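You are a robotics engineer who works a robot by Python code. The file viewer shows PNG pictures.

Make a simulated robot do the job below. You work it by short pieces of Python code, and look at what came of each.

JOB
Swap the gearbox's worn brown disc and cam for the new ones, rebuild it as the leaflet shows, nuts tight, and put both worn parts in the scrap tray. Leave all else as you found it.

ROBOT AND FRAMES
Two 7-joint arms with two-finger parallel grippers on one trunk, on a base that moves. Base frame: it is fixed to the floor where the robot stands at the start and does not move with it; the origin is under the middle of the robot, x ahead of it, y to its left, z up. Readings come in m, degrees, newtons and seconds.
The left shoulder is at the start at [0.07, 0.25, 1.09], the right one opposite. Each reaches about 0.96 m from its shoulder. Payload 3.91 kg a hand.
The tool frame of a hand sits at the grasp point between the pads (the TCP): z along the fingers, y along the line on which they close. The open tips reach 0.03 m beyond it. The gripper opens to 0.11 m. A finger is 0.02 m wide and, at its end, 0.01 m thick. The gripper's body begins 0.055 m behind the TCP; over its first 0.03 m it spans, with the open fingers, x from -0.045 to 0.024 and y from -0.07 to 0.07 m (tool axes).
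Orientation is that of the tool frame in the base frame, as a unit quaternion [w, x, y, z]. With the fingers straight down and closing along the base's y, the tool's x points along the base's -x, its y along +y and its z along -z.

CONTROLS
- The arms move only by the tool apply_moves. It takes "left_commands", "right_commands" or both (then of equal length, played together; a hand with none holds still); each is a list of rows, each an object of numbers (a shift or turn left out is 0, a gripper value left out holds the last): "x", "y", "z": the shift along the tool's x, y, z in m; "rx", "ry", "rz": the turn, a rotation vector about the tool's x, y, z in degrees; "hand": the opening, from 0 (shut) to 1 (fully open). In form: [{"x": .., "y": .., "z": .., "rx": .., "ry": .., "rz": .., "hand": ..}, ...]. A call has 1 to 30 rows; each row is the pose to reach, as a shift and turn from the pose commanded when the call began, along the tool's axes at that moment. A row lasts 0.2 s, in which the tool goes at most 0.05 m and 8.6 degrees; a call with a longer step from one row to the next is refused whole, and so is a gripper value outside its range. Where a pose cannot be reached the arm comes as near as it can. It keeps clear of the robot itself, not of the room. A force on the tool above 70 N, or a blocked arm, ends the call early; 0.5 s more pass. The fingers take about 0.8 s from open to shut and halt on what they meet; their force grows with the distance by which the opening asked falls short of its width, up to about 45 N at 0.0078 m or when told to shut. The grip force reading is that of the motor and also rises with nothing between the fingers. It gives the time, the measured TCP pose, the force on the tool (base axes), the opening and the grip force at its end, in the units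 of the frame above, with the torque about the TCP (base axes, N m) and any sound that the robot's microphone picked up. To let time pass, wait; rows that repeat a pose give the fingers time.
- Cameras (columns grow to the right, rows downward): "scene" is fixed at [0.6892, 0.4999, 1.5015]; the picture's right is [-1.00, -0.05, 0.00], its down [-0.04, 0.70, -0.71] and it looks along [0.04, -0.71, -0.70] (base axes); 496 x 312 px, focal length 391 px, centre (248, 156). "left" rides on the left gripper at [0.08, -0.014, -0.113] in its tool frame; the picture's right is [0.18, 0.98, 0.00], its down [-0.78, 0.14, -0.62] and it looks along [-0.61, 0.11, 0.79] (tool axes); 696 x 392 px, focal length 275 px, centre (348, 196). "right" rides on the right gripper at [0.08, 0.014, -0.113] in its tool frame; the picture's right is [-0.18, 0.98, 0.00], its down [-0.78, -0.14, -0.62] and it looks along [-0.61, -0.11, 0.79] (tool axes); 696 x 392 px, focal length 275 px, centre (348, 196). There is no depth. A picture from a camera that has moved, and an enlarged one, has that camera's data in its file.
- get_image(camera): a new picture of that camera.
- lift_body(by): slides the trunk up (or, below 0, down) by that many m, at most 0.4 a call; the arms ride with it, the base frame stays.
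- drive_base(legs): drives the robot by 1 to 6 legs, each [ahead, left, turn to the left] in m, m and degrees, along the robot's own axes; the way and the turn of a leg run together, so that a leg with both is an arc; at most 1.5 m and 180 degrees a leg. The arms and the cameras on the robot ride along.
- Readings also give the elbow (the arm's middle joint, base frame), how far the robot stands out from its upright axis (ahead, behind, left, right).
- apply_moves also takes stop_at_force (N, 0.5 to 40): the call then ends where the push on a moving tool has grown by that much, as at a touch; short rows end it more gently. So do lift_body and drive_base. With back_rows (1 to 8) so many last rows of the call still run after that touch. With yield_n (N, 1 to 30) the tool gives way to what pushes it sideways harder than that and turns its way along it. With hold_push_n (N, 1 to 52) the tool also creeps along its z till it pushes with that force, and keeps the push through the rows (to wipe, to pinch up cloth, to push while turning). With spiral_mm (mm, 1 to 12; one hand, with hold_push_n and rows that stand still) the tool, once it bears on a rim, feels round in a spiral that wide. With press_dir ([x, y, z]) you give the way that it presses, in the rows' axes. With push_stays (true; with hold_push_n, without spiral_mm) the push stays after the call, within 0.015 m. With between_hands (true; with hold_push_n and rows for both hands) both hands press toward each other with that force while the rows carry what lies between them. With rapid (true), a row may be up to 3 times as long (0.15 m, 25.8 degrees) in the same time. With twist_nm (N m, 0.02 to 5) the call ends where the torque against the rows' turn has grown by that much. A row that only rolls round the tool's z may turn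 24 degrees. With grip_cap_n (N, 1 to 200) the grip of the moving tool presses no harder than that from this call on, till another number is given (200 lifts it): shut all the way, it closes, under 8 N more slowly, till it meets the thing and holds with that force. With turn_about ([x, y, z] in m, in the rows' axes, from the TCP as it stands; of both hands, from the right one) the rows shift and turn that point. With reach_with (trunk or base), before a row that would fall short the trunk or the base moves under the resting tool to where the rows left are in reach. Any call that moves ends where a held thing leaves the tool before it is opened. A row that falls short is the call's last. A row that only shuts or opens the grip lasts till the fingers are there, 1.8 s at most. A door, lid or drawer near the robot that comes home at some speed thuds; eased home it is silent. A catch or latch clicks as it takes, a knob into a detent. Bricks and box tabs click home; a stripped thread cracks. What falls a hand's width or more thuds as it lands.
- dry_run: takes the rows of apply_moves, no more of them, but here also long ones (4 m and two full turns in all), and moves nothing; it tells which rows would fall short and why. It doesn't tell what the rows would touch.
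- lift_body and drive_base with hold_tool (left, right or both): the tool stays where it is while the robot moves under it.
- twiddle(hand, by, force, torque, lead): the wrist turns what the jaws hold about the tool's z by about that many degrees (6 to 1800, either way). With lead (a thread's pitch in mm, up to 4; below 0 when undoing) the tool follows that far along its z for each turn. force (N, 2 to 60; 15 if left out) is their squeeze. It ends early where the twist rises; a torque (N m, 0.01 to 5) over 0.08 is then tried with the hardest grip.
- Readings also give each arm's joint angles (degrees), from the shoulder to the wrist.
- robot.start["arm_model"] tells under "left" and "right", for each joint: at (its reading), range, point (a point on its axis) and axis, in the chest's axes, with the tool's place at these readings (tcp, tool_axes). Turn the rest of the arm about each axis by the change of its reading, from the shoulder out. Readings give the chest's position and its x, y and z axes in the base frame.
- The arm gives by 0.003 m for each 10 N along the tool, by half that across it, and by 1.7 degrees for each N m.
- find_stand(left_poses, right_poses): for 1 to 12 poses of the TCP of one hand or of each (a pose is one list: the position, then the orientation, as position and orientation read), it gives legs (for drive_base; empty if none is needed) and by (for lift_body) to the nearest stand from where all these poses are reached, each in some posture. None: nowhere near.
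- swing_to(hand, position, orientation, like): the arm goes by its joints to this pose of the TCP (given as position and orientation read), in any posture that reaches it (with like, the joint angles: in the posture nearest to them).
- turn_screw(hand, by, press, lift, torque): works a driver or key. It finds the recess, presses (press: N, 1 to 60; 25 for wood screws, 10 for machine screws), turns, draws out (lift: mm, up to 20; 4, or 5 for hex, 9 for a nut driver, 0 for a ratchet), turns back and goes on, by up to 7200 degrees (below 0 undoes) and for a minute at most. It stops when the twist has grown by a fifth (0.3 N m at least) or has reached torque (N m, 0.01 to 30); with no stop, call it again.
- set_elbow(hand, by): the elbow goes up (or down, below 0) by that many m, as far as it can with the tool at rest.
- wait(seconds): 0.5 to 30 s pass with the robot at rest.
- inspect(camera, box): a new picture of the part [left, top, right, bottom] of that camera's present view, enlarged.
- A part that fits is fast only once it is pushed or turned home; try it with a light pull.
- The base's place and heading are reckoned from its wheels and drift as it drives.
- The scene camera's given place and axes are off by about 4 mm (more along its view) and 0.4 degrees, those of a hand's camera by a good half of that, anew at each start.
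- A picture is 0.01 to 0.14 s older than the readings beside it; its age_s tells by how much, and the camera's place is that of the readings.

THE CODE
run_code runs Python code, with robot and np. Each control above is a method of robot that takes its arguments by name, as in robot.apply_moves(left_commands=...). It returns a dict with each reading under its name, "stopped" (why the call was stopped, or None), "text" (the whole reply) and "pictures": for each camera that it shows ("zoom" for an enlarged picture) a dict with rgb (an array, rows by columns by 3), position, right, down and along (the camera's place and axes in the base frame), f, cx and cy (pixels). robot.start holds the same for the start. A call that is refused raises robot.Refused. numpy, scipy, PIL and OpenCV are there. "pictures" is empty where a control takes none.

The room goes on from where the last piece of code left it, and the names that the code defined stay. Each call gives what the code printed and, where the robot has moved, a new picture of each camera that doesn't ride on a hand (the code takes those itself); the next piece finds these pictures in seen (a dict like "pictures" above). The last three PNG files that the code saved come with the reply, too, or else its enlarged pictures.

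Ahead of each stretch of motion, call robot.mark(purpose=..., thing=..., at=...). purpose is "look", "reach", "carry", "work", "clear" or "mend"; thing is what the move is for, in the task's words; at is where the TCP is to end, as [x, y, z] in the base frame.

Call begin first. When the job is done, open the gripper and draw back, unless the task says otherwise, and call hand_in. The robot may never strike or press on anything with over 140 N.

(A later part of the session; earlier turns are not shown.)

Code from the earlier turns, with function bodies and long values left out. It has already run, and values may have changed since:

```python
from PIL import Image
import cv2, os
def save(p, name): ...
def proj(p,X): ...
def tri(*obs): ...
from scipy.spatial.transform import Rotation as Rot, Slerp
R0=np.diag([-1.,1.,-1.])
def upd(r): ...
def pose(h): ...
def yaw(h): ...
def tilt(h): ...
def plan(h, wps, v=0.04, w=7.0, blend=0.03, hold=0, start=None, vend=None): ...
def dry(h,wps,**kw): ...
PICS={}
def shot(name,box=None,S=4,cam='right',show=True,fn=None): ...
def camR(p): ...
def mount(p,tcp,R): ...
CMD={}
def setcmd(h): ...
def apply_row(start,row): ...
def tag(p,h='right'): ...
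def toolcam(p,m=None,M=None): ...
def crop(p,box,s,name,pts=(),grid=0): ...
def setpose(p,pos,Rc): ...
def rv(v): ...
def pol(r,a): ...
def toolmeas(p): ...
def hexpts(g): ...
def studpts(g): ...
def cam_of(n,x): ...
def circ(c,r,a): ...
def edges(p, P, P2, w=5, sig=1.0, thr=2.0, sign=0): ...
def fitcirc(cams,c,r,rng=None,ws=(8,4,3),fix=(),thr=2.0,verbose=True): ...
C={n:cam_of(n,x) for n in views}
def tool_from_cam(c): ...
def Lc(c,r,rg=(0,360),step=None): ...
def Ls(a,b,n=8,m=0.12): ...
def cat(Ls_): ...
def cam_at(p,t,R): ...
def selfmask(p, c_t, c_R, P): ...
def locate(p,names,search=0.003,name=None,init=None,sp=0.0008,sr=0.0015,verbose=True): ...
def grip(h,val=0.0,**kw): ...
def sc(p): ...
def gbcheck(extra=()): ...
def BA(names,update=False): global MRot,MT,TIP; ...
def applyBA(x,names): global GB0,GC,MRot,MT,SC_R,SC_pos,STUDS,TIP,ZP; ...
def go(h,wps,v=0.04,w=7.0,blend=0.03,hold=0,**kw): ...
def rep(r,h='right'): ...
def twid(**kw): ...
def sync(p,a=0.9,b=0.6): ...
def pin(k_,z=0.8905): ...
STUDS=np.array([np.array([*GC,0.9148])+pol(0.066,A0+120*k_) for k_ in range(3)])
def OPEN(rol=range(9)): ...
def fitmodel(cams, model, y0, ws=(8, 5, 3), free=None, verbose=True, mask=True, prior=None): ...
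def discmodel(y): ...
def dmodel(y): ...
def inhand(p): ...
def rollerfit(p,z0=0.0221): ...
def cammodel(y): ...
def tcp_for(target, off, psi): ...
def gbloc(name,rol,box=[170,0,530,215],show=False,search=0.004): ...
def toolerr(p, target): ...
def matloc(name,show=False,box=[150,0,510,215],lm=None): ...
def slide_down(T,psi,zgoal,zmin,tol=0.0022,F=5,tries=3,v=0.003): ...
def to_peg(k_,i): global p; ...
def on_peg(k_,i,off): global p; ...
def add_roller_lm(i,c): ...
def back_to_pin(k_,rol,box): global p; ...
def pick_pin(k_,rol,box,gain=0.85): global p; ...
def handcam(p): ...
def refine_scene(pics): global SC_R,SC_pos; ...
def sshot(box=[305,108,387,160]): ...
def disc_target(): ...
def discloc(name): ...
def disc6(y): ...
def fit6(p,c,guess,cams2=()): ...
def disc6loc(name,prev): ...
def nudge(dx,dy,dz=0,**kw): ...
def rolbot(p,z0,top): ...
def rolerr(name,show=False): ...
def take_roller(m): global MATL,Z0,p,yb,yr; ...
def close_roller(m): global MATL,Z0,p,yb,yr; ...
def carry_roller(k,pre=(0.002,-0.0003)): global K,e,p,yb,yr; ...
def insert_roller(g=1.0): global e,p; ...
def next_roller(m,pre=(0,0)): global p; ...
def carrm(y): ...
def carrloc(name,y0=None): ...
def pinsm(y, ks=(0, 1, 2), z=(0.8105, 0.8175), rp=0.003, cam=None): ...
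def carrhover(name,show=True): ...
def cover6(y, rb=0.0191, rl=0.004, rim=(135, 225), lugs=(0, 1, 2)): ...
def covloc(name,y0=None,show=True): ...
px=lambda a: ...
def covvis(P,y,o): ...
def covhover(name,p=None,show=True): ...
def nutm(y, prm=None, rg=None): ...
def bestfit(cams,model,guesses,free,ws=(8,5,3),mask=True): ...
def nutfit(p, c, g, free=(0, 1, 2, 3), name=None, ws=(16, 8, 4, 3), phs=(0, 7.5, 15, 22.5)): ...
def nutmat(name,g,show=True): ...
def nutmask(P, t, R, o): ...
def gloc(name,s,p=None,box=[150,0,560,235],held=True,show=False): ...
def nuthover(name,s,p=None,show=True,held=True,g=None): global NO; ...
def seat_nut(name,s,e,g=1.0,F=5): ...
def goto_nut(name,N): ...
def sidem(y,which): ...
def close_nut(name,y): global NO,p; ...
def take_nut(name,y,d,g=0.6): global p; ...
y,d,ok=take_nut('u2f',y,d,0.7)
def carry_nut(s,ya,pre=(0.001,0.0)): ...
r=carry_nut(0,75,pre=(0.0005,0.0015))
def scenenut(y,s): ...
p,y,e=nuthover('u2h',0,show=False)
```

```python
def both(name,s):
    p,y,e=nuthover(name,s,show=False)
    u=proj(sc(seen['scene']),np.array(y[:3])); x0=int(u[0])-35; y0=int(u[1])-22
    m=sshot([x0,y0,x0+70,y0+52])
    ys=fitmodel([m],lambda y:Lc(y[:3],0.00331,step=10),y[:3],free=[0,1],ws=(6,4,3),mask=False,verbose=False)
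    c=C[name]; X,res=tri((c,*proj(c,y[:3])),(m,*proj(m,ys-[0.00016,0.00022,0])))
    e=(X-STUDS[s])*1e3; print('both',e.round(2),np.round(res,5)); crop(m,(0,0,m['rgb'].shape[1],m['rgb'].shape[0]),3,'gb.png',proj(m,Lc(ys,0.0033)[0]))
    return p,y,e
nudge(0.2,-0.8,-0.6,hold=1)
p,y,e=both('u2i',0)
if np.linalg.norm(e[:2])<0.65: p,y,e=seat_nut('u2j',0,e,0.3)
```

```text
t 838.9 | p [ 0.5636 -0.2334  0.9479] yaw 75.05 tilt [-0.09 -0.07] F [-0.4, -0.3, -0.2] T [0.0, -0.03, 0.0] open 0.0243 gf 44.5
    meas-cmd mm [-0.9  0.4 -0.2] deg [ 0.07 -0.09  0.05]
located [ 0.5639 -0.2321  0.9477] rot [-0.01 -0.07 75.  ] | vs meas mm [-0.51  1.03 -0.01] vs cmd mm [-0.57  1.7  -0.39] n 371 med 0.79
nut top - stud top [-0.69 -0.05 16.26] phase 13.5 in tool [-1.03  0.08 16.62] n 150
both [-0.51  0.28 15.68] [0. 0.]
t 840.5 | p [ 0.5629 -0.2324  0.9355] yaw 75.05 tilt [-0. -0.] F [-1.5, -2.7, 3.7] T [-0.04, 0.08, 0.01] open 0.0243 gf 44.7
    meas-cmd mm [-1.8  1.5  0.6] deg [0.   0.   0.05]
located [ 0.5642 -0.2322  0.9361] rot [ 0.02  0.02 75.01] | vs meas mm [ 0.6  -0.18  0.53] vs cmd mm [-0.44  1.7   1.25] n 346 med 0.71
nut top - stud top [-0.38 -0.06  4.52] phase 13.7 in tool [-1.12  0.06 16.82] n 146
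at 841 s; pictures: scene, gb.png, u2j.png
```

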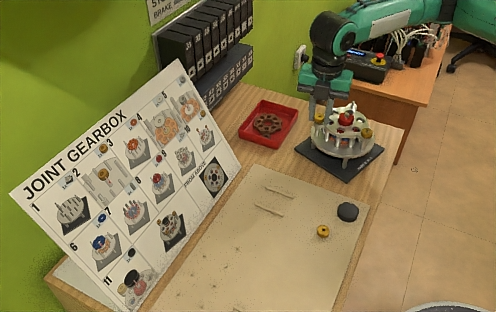

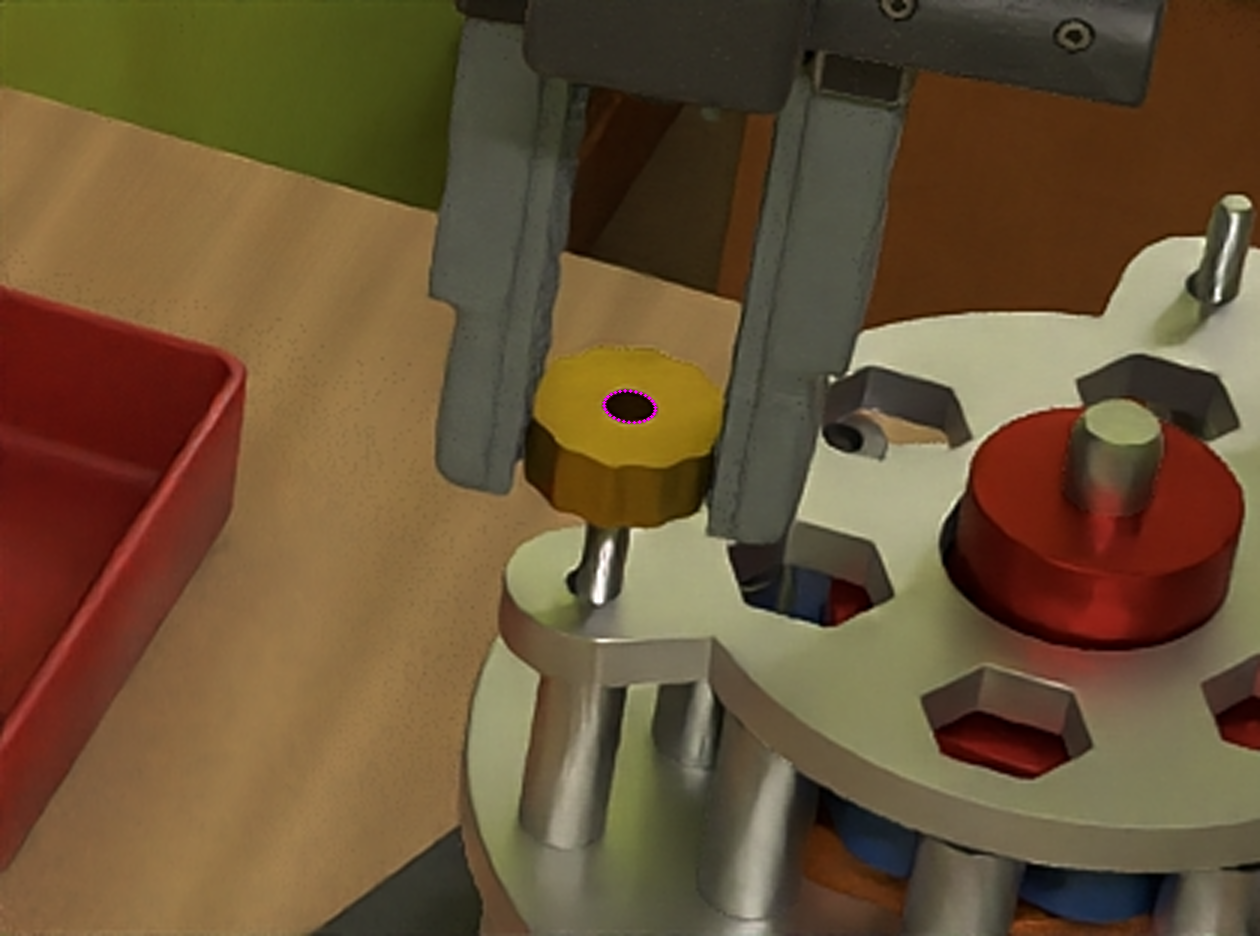

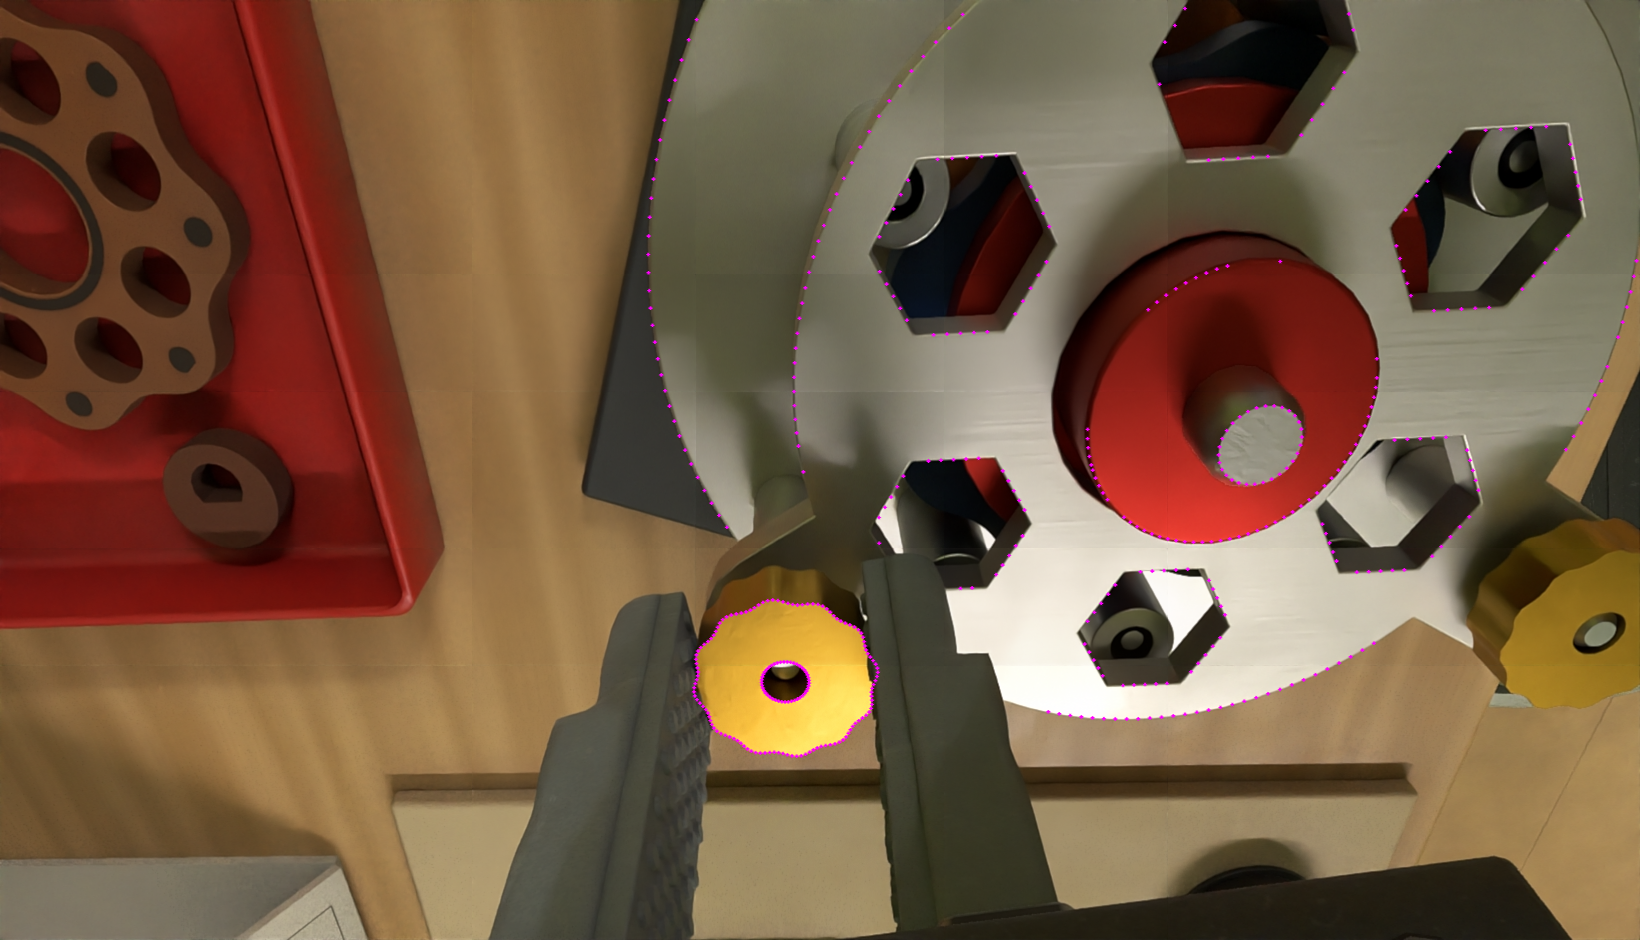

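```python
robot.mark(purpose='work',thing='thumb nut',at=[*STUDS[0][:2],0.9325])
r=twid(by=1700,force=20,torque=0.4,lead=1.0)
CMD['right']=pose('right')
p,y,e=nuthover('u2k',0,held=False,g=np.array(STUDS[0])+[0,0,0.001])
```

```text
t 908.2 | p [ 0.5644 -0.2307  0.9329] yaw -116.09 tilt [0.62 0.52] F [0.1, 0.1, 0.8] T [0.0, -0.01, 0.01] open 0.0386 gf 0.1
    fingers rolled: 1270.0 / strokes: 8
located [ 0.5651 -0.2298  0.9328] rot [  -0.93   -0.23 -116.06] | vs meas mm [ 0.22  0.86 -0.44] vs cmd mm [ 0.65  0.87 -0.1 ] n 224 med 0.84
nut top - stud top [0.03 0.12 1.06] phase 15.0 in tool [-0.85  0.37 16.95] n 150
at 908 s; pictures: scene, u2k.png
```

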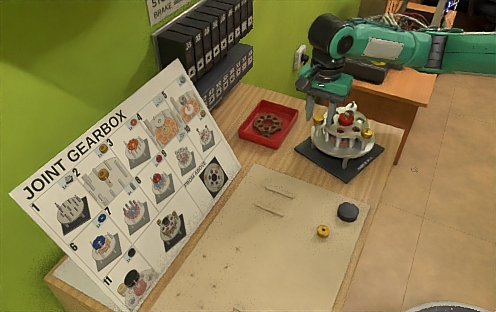

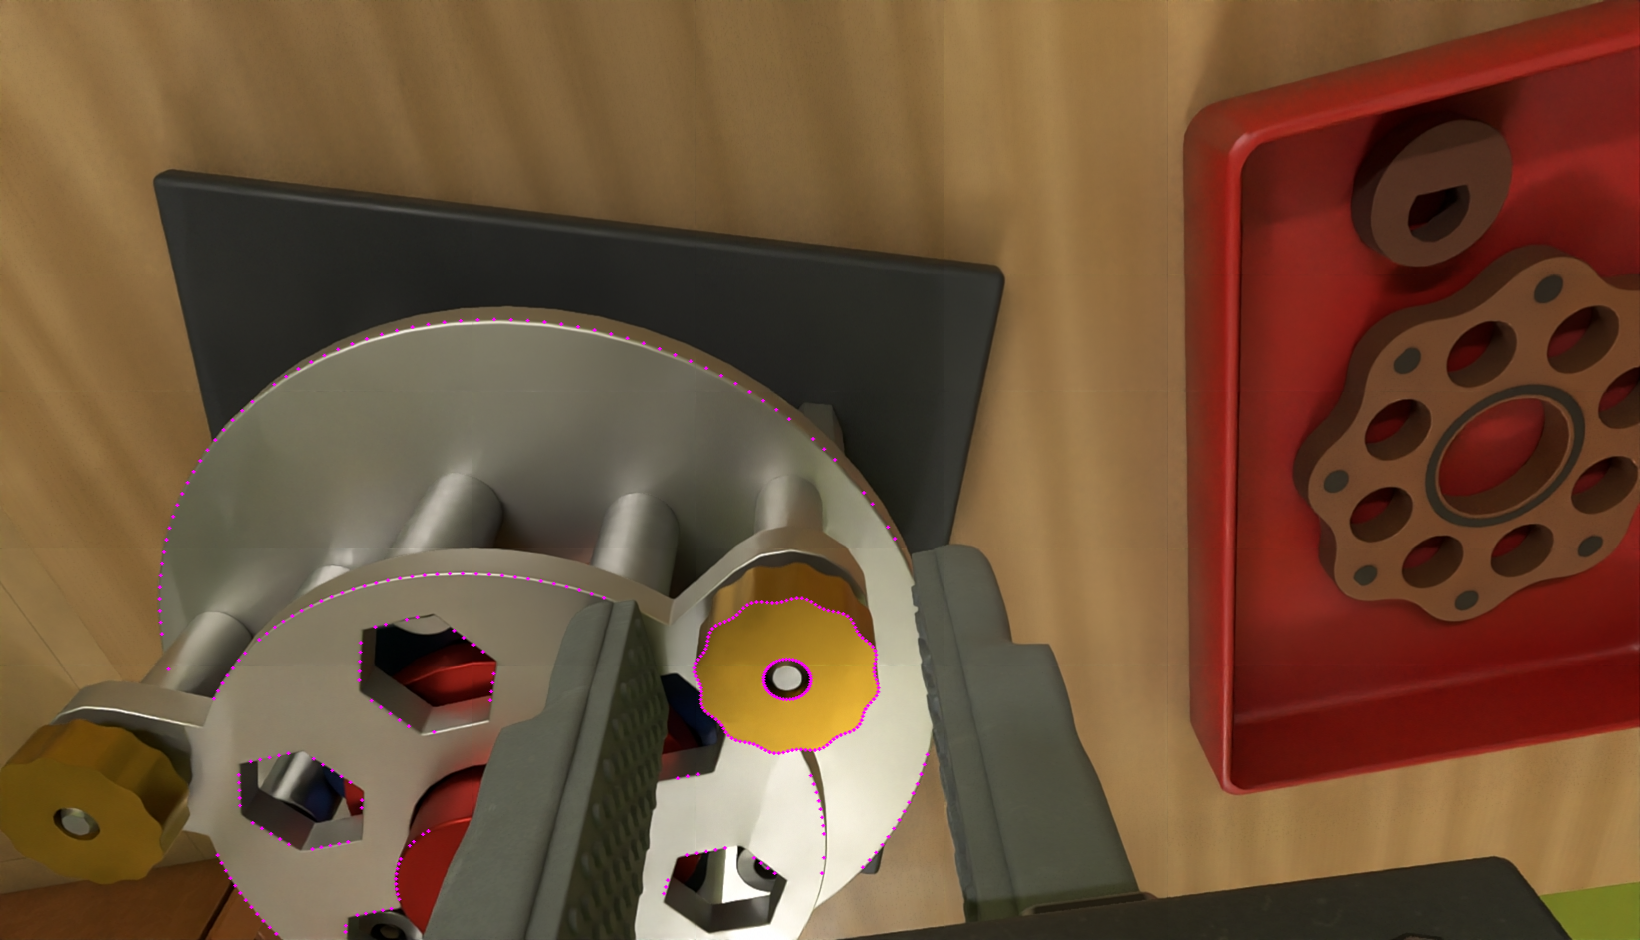

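```python
r=twid(by=720,force=20,torque=0.4,lead=1.0)
CMD['right']=pose('right')
p,y,e=nuthover('u2l',0,held=False,g=np.array(STUDS[0]))
```

```text
t 947.2 | p [ 0.5649 -0.2311  0.9321] yaw 3.78 tilt [ 0.81 -0.2 ] F [0.2, -0.3, 0.8] T [0.0, -0.01, 0.0] open 0.0369 gf 0.2
    fingers rolled: 241.0 / strokes: 5 / stopped: the twist at the wrist rose to the torque asked for
located [ 0.5641 -0.2314  0.9312] rot [0.16 0.78 3.72] | vs meas mm [-0.7   0.25 -0.97] vs cmd mm [-0.77 -0.29 -0.91] n 332 med 0.73
nut top - stud top [-0.27  0.04 -0.05] phase 29.7 in tool [-0.66  0.31 16.43] n 154
at 947 s; pictures: scene, u2l.png
```

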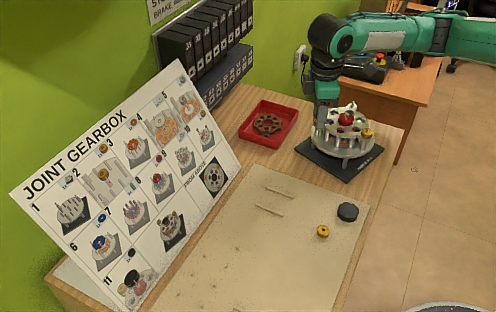

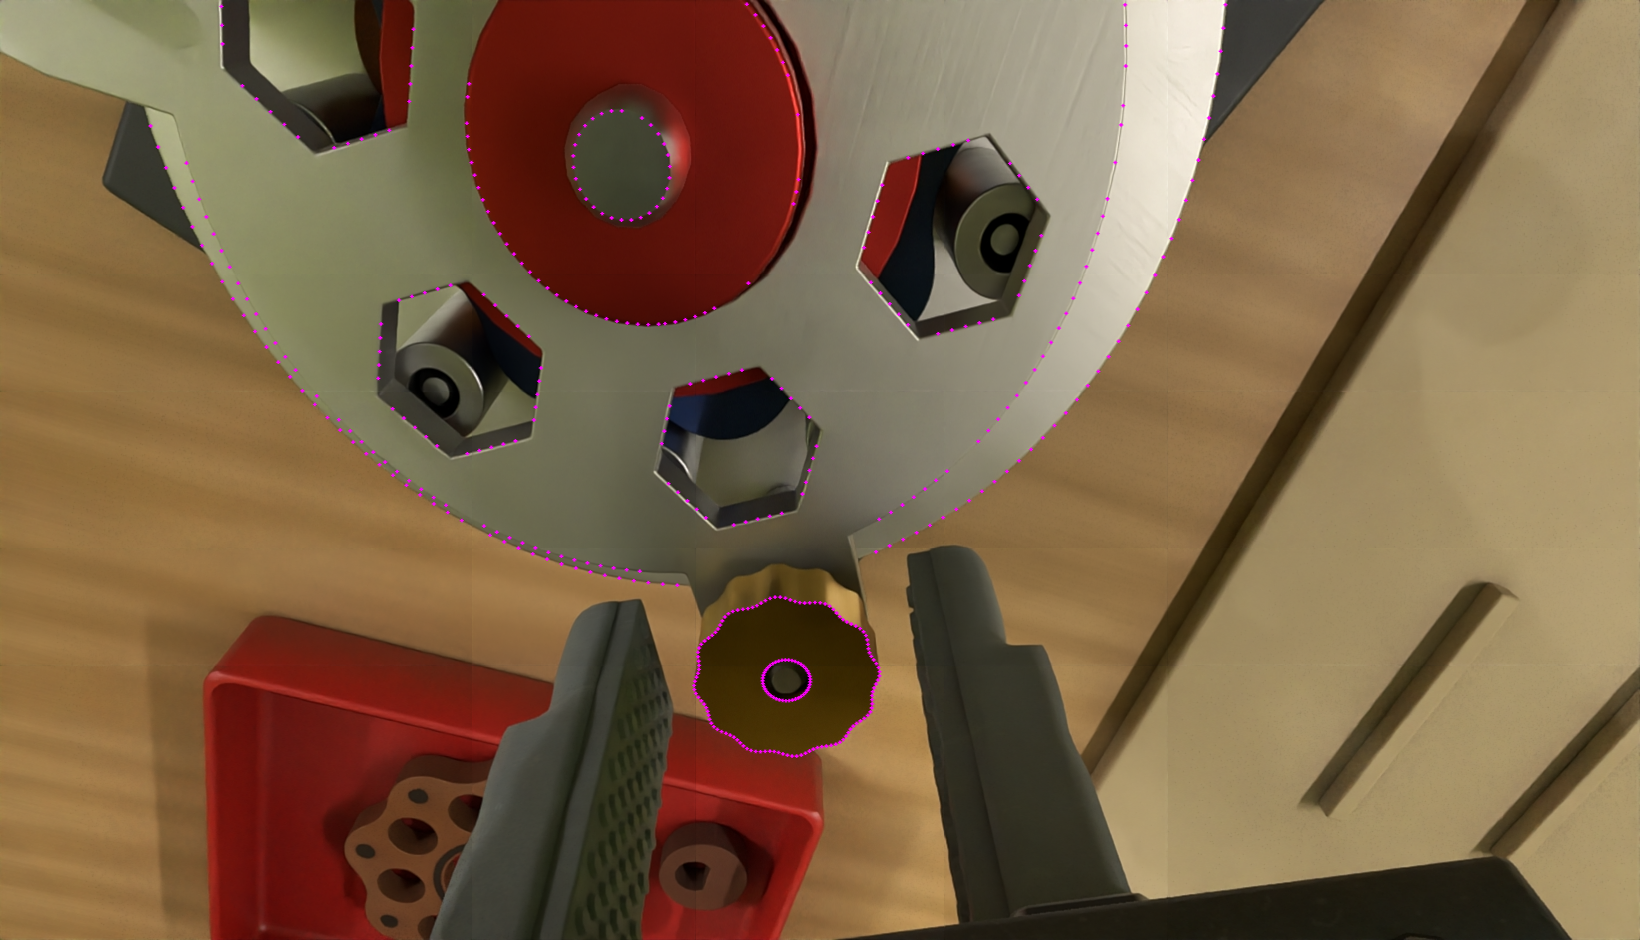

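```python
r=grip('right',0.0,grip_cap_n=200)
p,y,e=nuthover('u2m',0,held=False,g=np.array(STUDS[0]),show=False)
rows=[{'rz':float(a)} for a in np.arange(1,13,1.0)]
r=upd(robot.apply_moves(right_commands=rows,twist_nm=0.5)); rep(r)
CMD['right']=pose('right')
p,y,e=nuthover('u2n',0,held=False,g=np.array(STUDS[0]))
```

```text
t 947.8 | p [ 0.5648 -0.2308  0.9321] yaw 3.90 tilt [ 0.81 -0.32] F [0.6, 0.0, 0.2] T [0.05, 0.06, 0.02] open 0.0228 gf 44.6
located [ 0.5641 -0.2311  0.9311] rot [0.24 0.83 3.8 ] | vs meas mm [-0.67  0.26 -1.  ] vs cmd mm [-0.78 -0.01 -0.99] n 332 med 0.69
nut top - stud top [-1.56  1.51  1.7 ] phase 3.8 in tool [ 0.54  1.56 14.63] n 23
t 952.1 | p [ 0.5648 -0.2308  0.932 ] yaw -7.57 tilt [ 0.91 -0.17] F [-2.0, 0.4, -0.3] T [0.09, -0.06, 0.37] open 0.0228 gf 45.1
located [ 0.5642 -0.2311  0.9312] rot [ 0.09  0.83 -7.5 ] | vs meas mm [-0.17 -0.12 -0.43] vs cmd mm [-0.62 -0.32 -0.77] n 284 med 0.53
nut top - stud top [ 1.83 -1.69 -5.23] phase 10.1 in tool [-2.96 -1.29 21.61] n 30
at 952 s; pictures: scene, u2n.png
```

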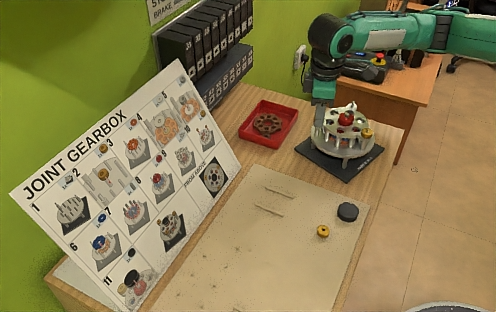

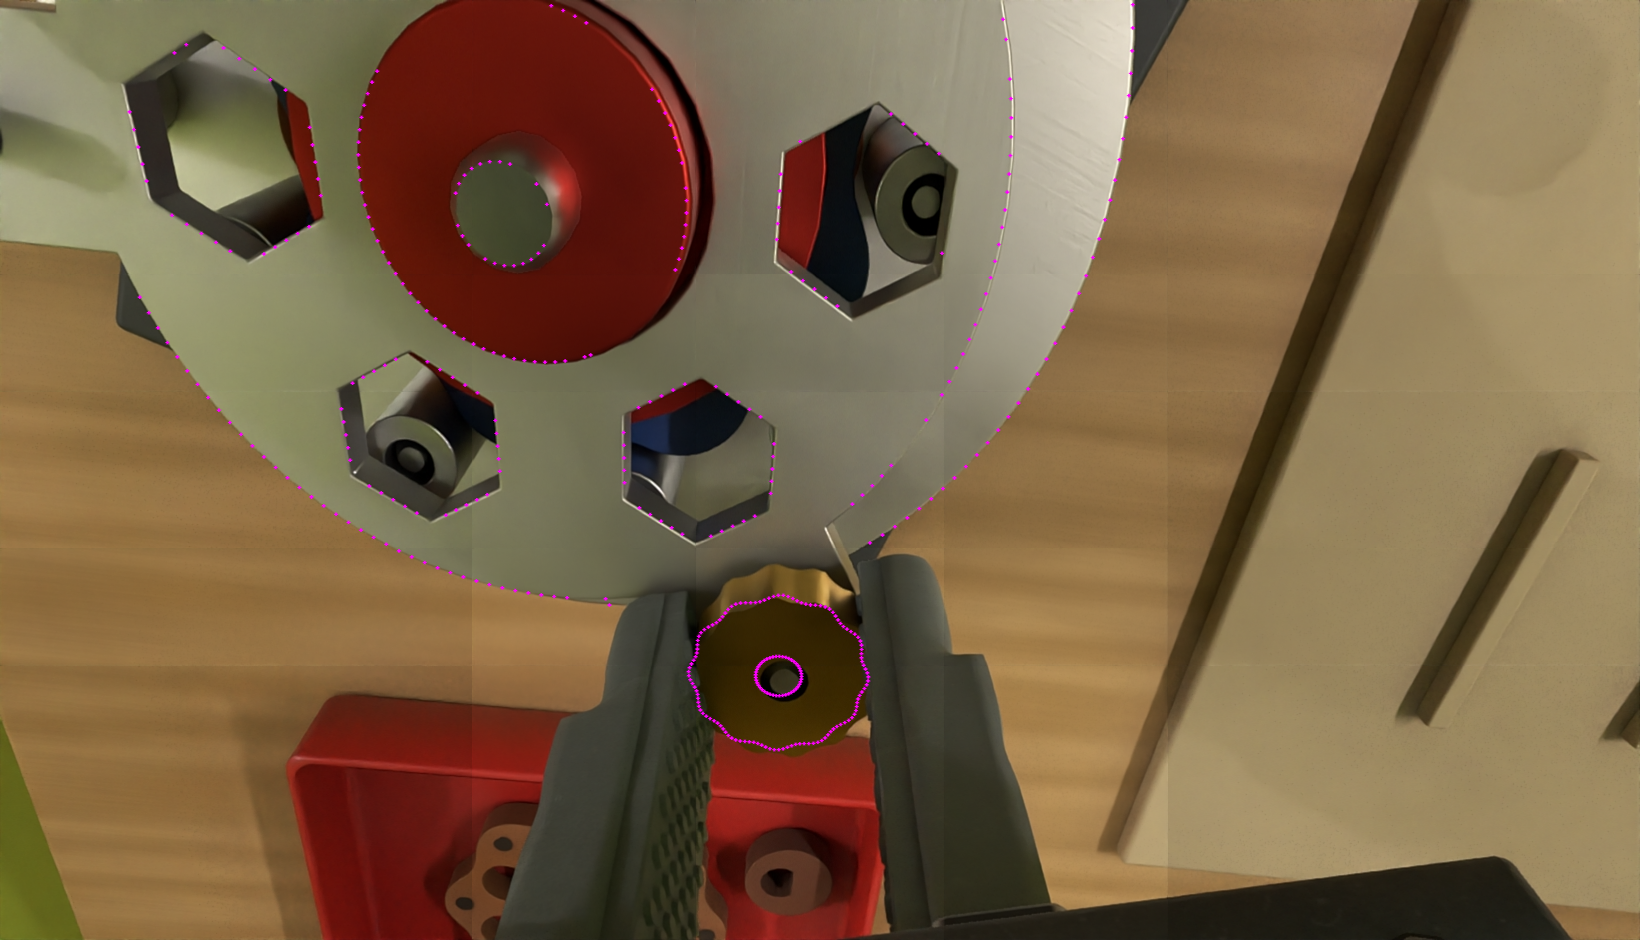

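```python
def nutphase(name,s):
    c=C[name]; b=bestfit([c],nutm,[[*STUDS[s],ph] for ph in np.arange(0,30,5)],[0,1,3],ws=(5,4,3))
    print(name,'phase %.1f'%(b[1][3]%30),((b[1][:3]-STUDS[s])*1e3).round(2),b[0]); return b[1]
for n in ('u2l','u2m','u2n'): yy=nutphase(n,0)
c=C['u2n']; crop(c,(650,530,930,800),4,'u2n.png',proj(c,nutm(yy)[0]))
r=upd(robot.wait(seconds=0.5)); rep(r)
```

```text
u2l phase 29.7 [-0.31  0.04  0.  ] 153
u2m phase 29.6 [-0.29  0.04  0.  ] 121
u2n phase 19.7 [-0.14 -0.15  0.  ] 119
t 952.6 | p [ 0.5648 -0.2308  0.932 ] yaw -7.91 tilt [ 0.9  -0.29] F [-3.5, 0.8, 0.2] T [0.04, 0.0, 0.17] open 0.0228 gf 45.0
at 953 s; pictures: scene, u2n.png
```

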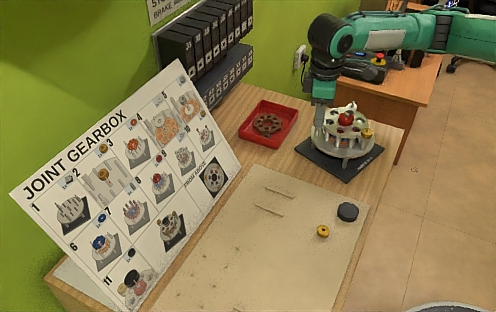

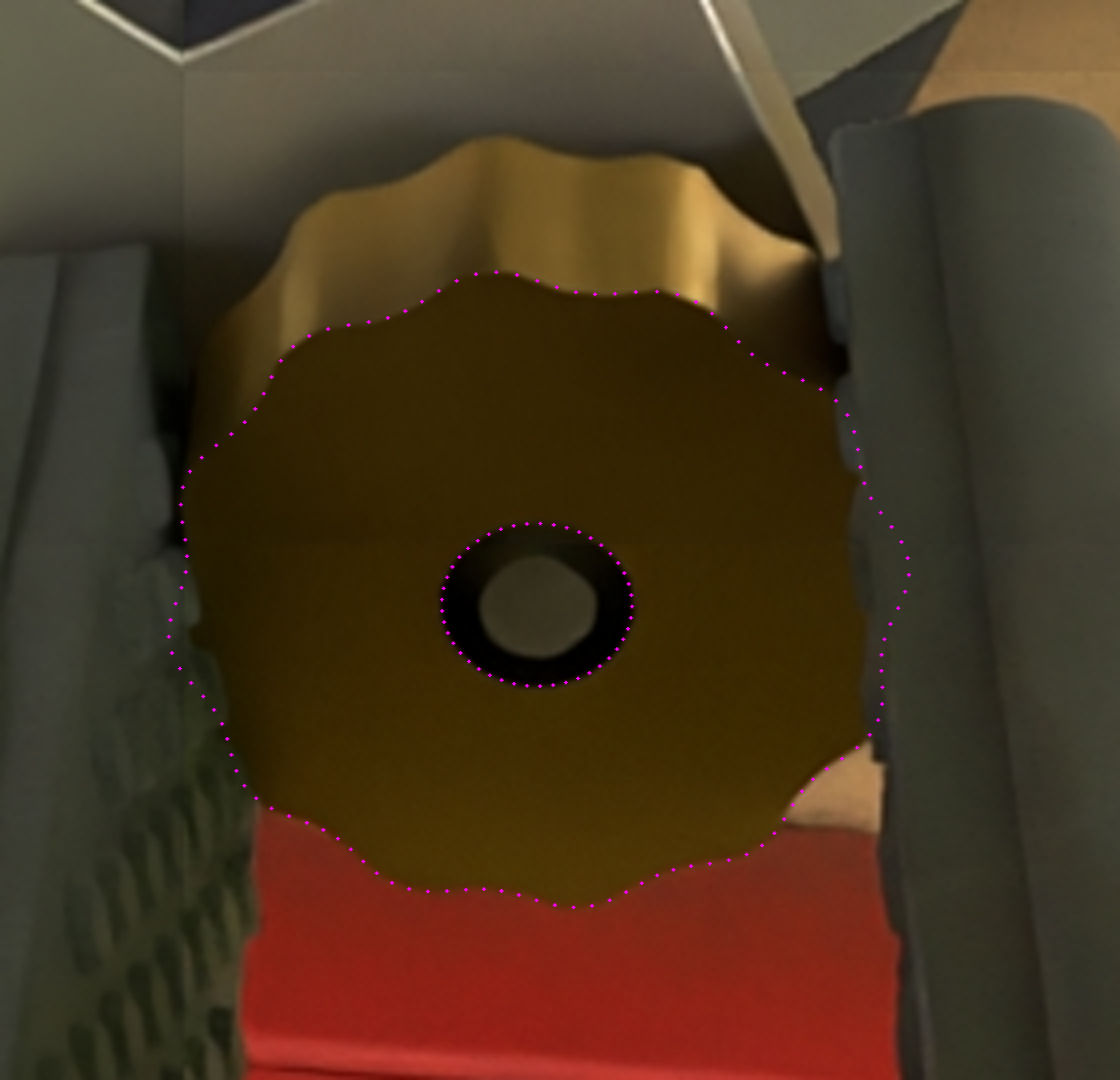

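```python
rows=[{'rz':float(a)} for a in np.arange(2,25,2.0)]
r=upd(robot.apply_moves(right_commands=rows,twist_nm=0.48)); rep(r)
CMD['right']=pose('right')
p,c=gloc('u2o',0,held=False); yy=nutphase('u2o',0)
crop(c,(650,530,930,800),3,'u2n.png',proj(c,nutm(yy)[0]))
```

```text
t 956.1 | p [ 0.5649 -0.2307  0.9319] yaw -31.58 tilt [ 0.66 -0.19] F [1.2, -2.3, 3.1] T [0.05, 0.0, 0.42] open 0.0232 gf 44.9
located [ 0.5643 -0.2308  0.9312] rot [ -0.06   0.72 -31.53] | vs meas mm [-0.4   0.11 -0.31] vs cmd mm [-0.64 -0.09 -0.67] n 330 med 0.51
u2o phase 27.0 [-0.17 -0.11  0.  ] 122
at 956 s; pictures: scene, u2n.png
```

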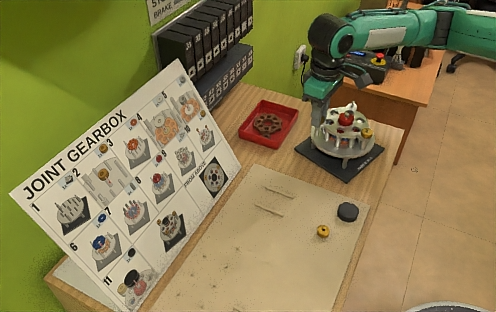

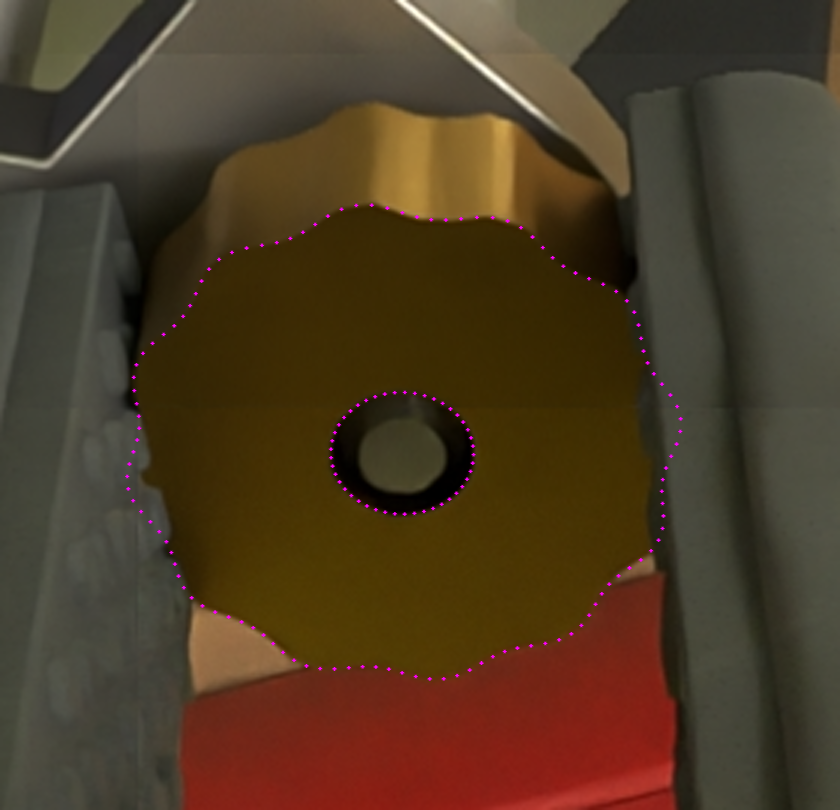

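```python
def relh(c,s,t,out=None):
    S_=np.array(STUDS[s])
    b=bestfit([c],nutm,[[*S_,ph] for ph in np.arange(0,30,5)],[0,1,3],ws=(6,4,3)); yn=b[1]
    h=fitmodel([c],lambda y:Lc(y[:3],y[3],step=5),[*yn[:3],0.00331],free=[0,1,3],ws=(3,2),verbose=False,mask=False)
    cam=np.array(c['position']); u=(S_-cam); k=np.linalg.norm(u[:2])/-u[2]; u=u[:2]/np.linalg.norm(u[:2]); v=np.array([-u[1],u[0]])
    bb=bestfit([c],lambda y:Lc(y[:3],y[3],step=5),[[*(h[:2]-dd*u),S_[2],0.00205] for dd in (-0.0002,0,0.0003,0.0006)],[0,1,3],ws=(3,2),mask=False); st=bb[1]
    print('  by hole %.3f by outline %.3f mm | side %.3f | r %.2f %.2f n %d phase %.1f'%((h[:2]-st[:2])@u/k*1e3,(yn[:2]-st[:2])@u/k*1e3,(h[:2]-st[:2])@v*1e3,h[3]*1e3,st[3]*1e3,bb[0],yn[3]%30))
    uu=proj(c,yn[:3]); x0,y0=int(uu[0])-40,int(uu[1])-40
    return crop(c,(x0,y0,x0+80,y0+80),4,None,proj(c,np.r_[Lc(h[:3],h[3],step=30)[0],Lc(st[:3],st[3],step=30)[0]]))
ims=[]
for k_,s_ in [('n1',1),('n2',1),('n6',0),('n7',0),('n10',2),('n11',2),('n3',1),('u1j',1),('u1k',1),('u2k',0),('u2l',0),('u2m',0),('u2n',0),('u2o',0)]:
    q=PICS[k_]
    if 'loc' not in q: print(k_,'no loc'); continue
    print(k_,end=''); im=relh(cam_at(q,*q['loc']),s_,None); cv2.putText(im,k_,(5,20),0,0.7,(0,255,0),2); ims.append(im)
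while len(ims)%5: ims.append(ims[0]*0)
Image.fromarray(np.vstack([np.hstack(ims[i:i+5]) for i in range(0,len(ims),5)])).save('rel.png')
```

```text
n1  by hole -0.163 by outline -0.133 mm | side -0.028 | r 3.29 2.01 n 72 phase 21.1
n2  by hole -0.081 by outline -0.056 mm | side 0.010 | r 3.30 2.01 n 72 phase 21.1
n6  by hole -0.195 by outline -0.154 mm | side 0.002 | r 3.30 1.99 n 72 phase 21.0
n7  by hole -0.237 by outline -0.185 mm | side 0.005 | r 3.33 1.98 n 72 phase 21.1
n10  by hole -0.107 by outline -0.056 mm | side 0.048 | r 3.32 2.05 n 59 phase 21.2
n11  by hole -0.074 by outline -0.065 mm | side 0.016 | r 3.33 1.99 n 60 phase 21.1
n3  by hole 0.914 by outline 0.900 mm | side -0.002 | r 3.32 2.03 n 72 phase 1.4
u1j  by hole 0.407 by outline 0.365 mm | side -0.007 | r 3.36 2.01 n 72 phase 6.2
u1k  by hole -0.293 by outline -0.319 mm | side -0.014 | r 3.31 2.00 n 71 phase 21.1
u2k  by hole 0.411 by outline 0.387 mm | side 0.027 | r 3.34 2.04 n 72 phase 15.2
u2l  by hole -0.152 by outline -0.111 mm | side 0.047 | r 3.32 2.03 n 63 phase 29.7
u2m  by hole -0.088 by outline -0.048 mm | side 0.002 | r 3.33 2.01 n 66 phase 29.6
u2n  by hole -0.140 by outline -0.135 mm | side -0.022 | r 3.32 2.01 n 72 phase 19.7
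u2o  by hole -0.223 by outline -0.216 mm | side 0.007 | r 3.31 2.01 n 72 phase 27.0
at 956 s; pictures: rel.png
```

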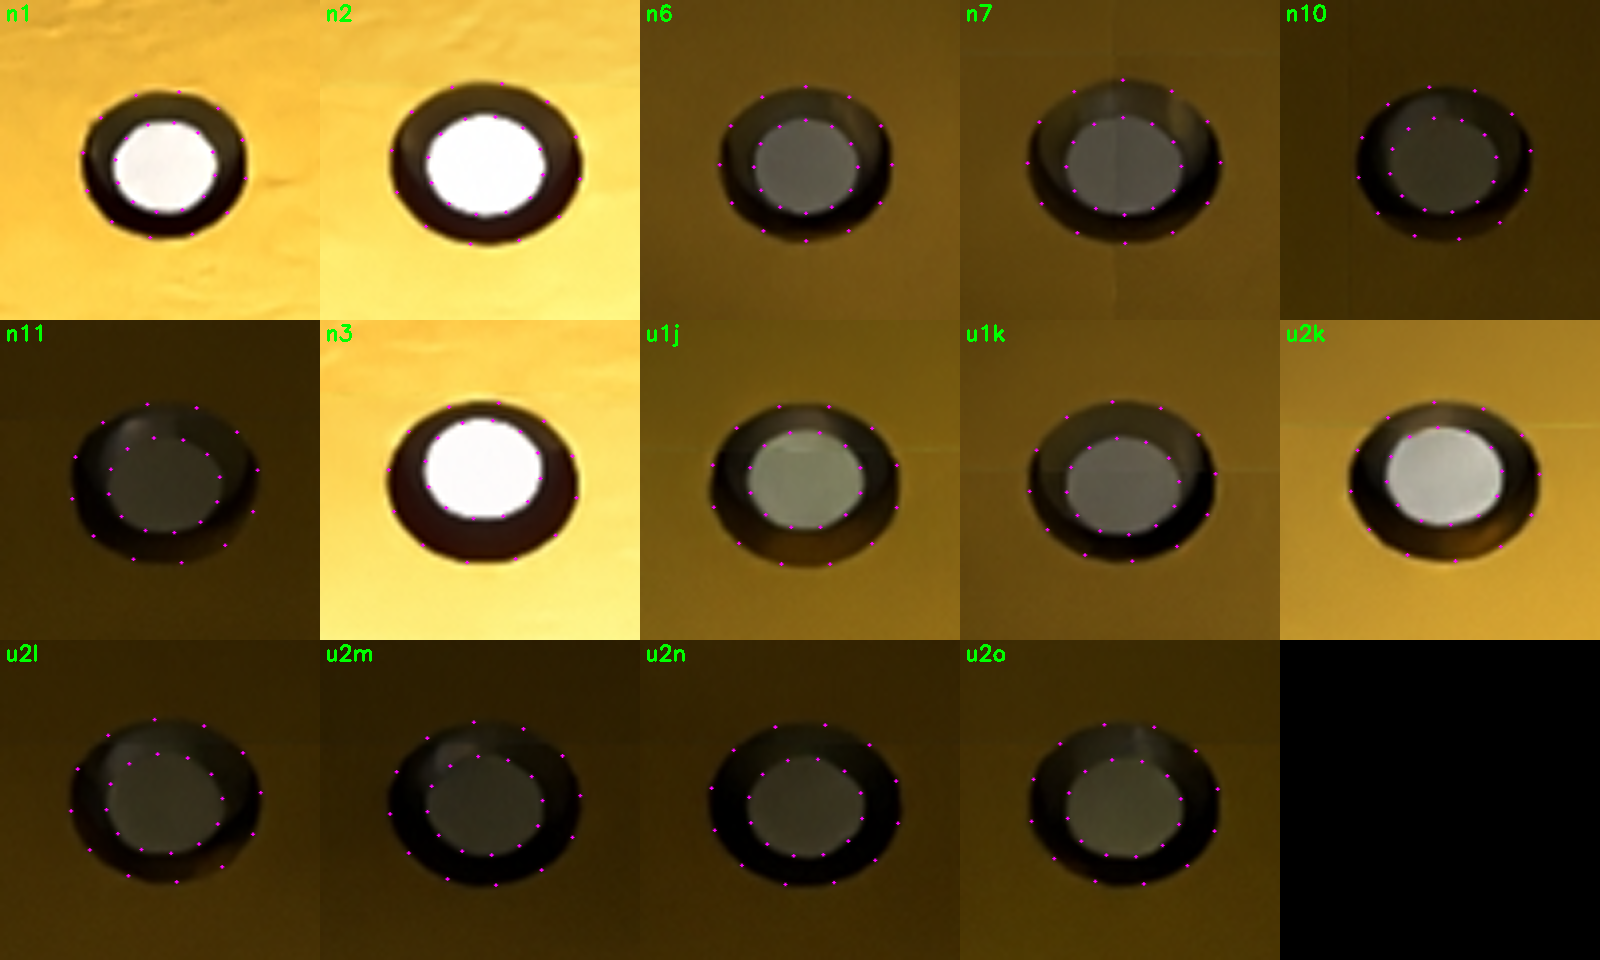

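```python
FREE=[2]
robot.mark(purpose='clear',thing='thumb nut',at=[*STUDS[0][:2],0.985])
grip('right',0.036)
CMD['right']=pose('right')
def goto_nut(name,N,y2=60):
    t,R=CMD['right']; ya=Rot.from_matrix(R@R0.T).as_rotvec(degrees=True)[2]
    robot.mark(purpose='reach',thing='thumb nut',at=[*N,0.841])
    go('right',[((t[0],t[1],0.98),ya,0.036),((0.3*t[0]+0.7*N[0],0.3*t[1]+0.7*N[1],0.965),0.25*ya+0.75*y2,0.036),((*N,0.905),y2,0.036),((*N,0.862),y2,0.036)],blend=0.025,v=0.04,w=8)
    return nutmat(name,[*N,0.823])
p,y,d=goto_nut('u3',np.array([0.5635,0.0222]),45)
```

```text
t 956.8 | p [ 0.5641 -0.2301  0.9299] yaw -32.30 tilt [ 0.8  -0.11] F [-0.5, 0.3, 0.1] T [0.0, 0.01, -0.01] open 0.0359 gf 0.1
t 960.1 | p [0.5637 0.0209 0.8606] yaw 44.77 tilt [-0.02  0.36] F [0.4, 0.0, -0.3] T [0.0, 0.01, 0.0] open 0.0359 gf 0.1
    meas-cmd mm [ 0.2 -1.3 -1.4] deg [-0.36 -0.03 -0.23]
nut [ 0.5637  0.0222  0.8228 -6.9124] 165 in tool [-0.26  1.01 37.78] world [ -0.48   0.67 -37.79]
at 960 s; pictures: scene, u3.png
```

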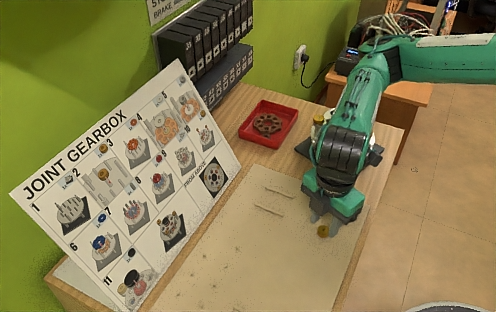

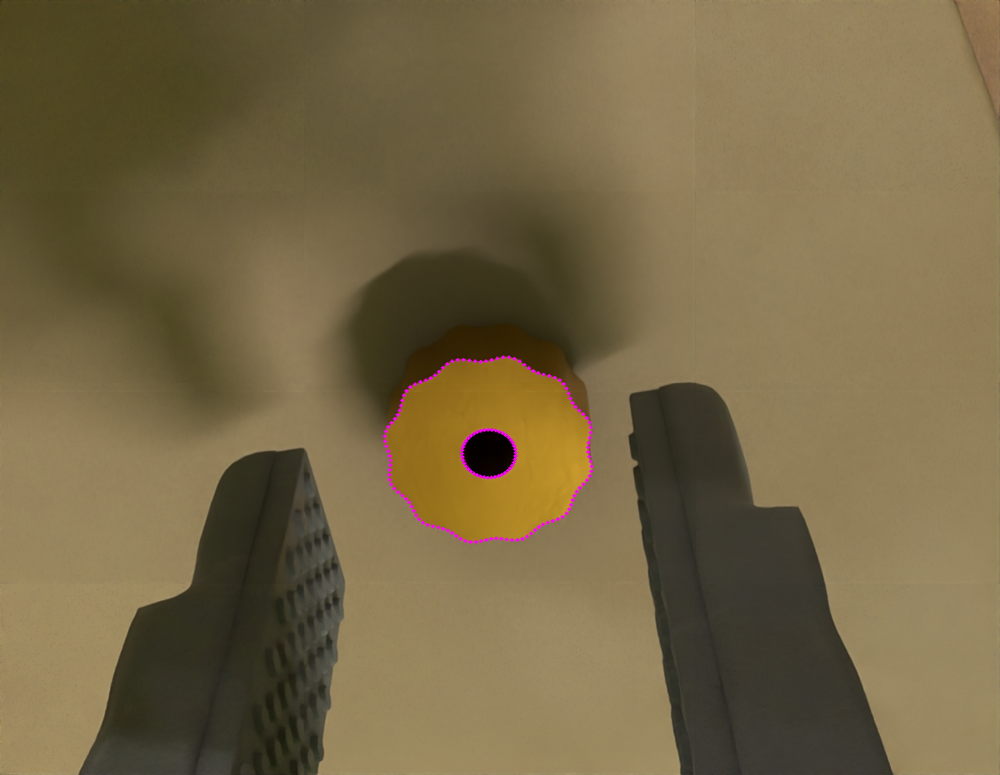

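```python
y,d,ok=take_nut('u3',y,d+[0,0,0.0004],0.6); print(ok)
```

```text
t 961.8 | p [0.5627 0.0211 0.8422] yaw 44.77 tilt [-0.13  0.32] F [-0.2, -0.3, 1.1] T [0.02, 0.0, 0.01] open 0.0359 gf 0.1
    meas-cmd mm [-0.5 -1.5  0.6] deg [-0.32 -0.13 -0.23]
nut [ 0.5629  0.0221  0.8229 -6.8561] 164 in tool [-1.09  1.24 19.38] world [ -0.07   1.52 -19.39]
False
at 962 s; pictures: scene, nb.png
```

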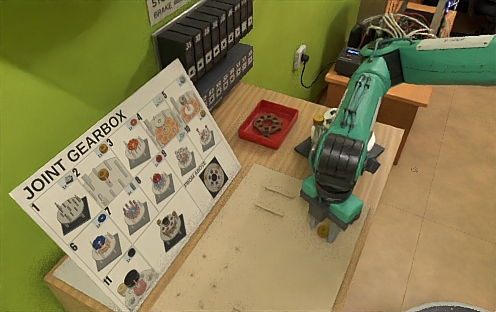

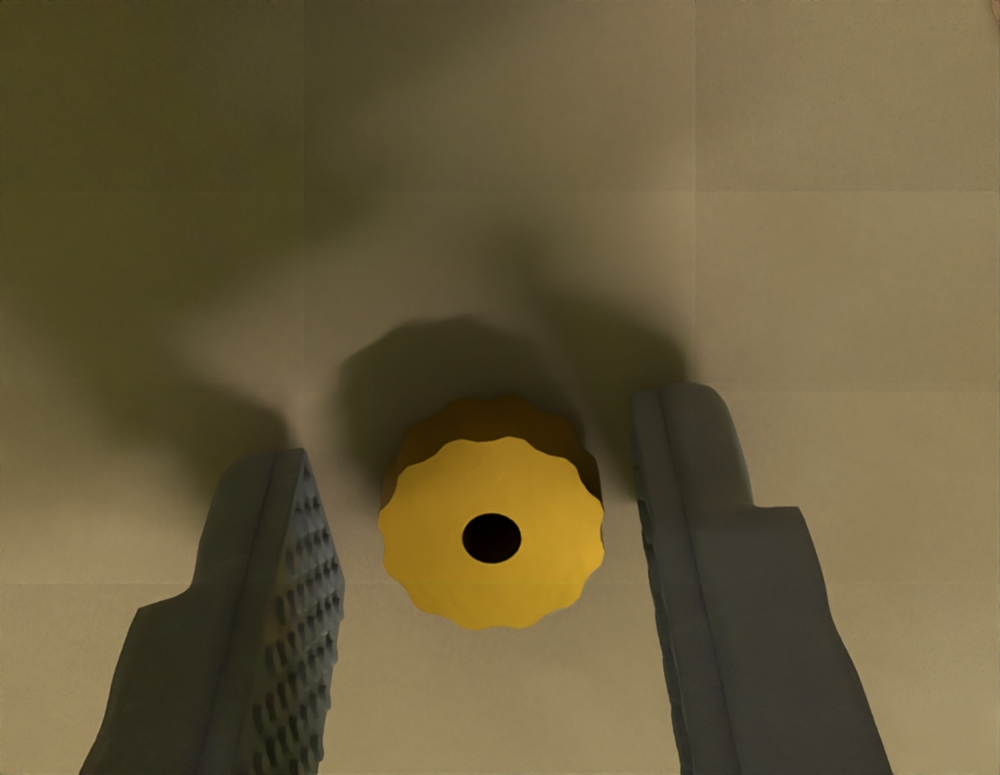

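```python
t,R=CMD['right']
go('right',[(t+np.array([0.0,0.0011,-0.0016]),R,0.031)])
y,d,ok=close_nut('u3',y)
```

```text
t 962.5 | p [0.562  0.0211 0.8409] yaw 44.77 tilt [-0.02  0.36] F [0.7, 0.2, -0.2] T [-0.02, 0.0, 0.0] open 0.0312 gf 0.0
    meas-cmd mm [-1.2 -2.6  0.9] deg [-0.36 -0.03 -0.23]
t 963.1 | p [0.5619 0.0214 0.8409] yaw 44.77 tilt [-0.02  0.36] F [0.4, 0.1, 0.2] T [-0.01, -0.02, 0.01] open 0.0245 gf 44.6
nut [ 0.5636  0.0223  0.8236 -6.706 ] 148 in tool [-0.97  0.01 16.75] world [  0.71   0.59 -16.75]
at 963 s; pictures: scene, u3c.png
```

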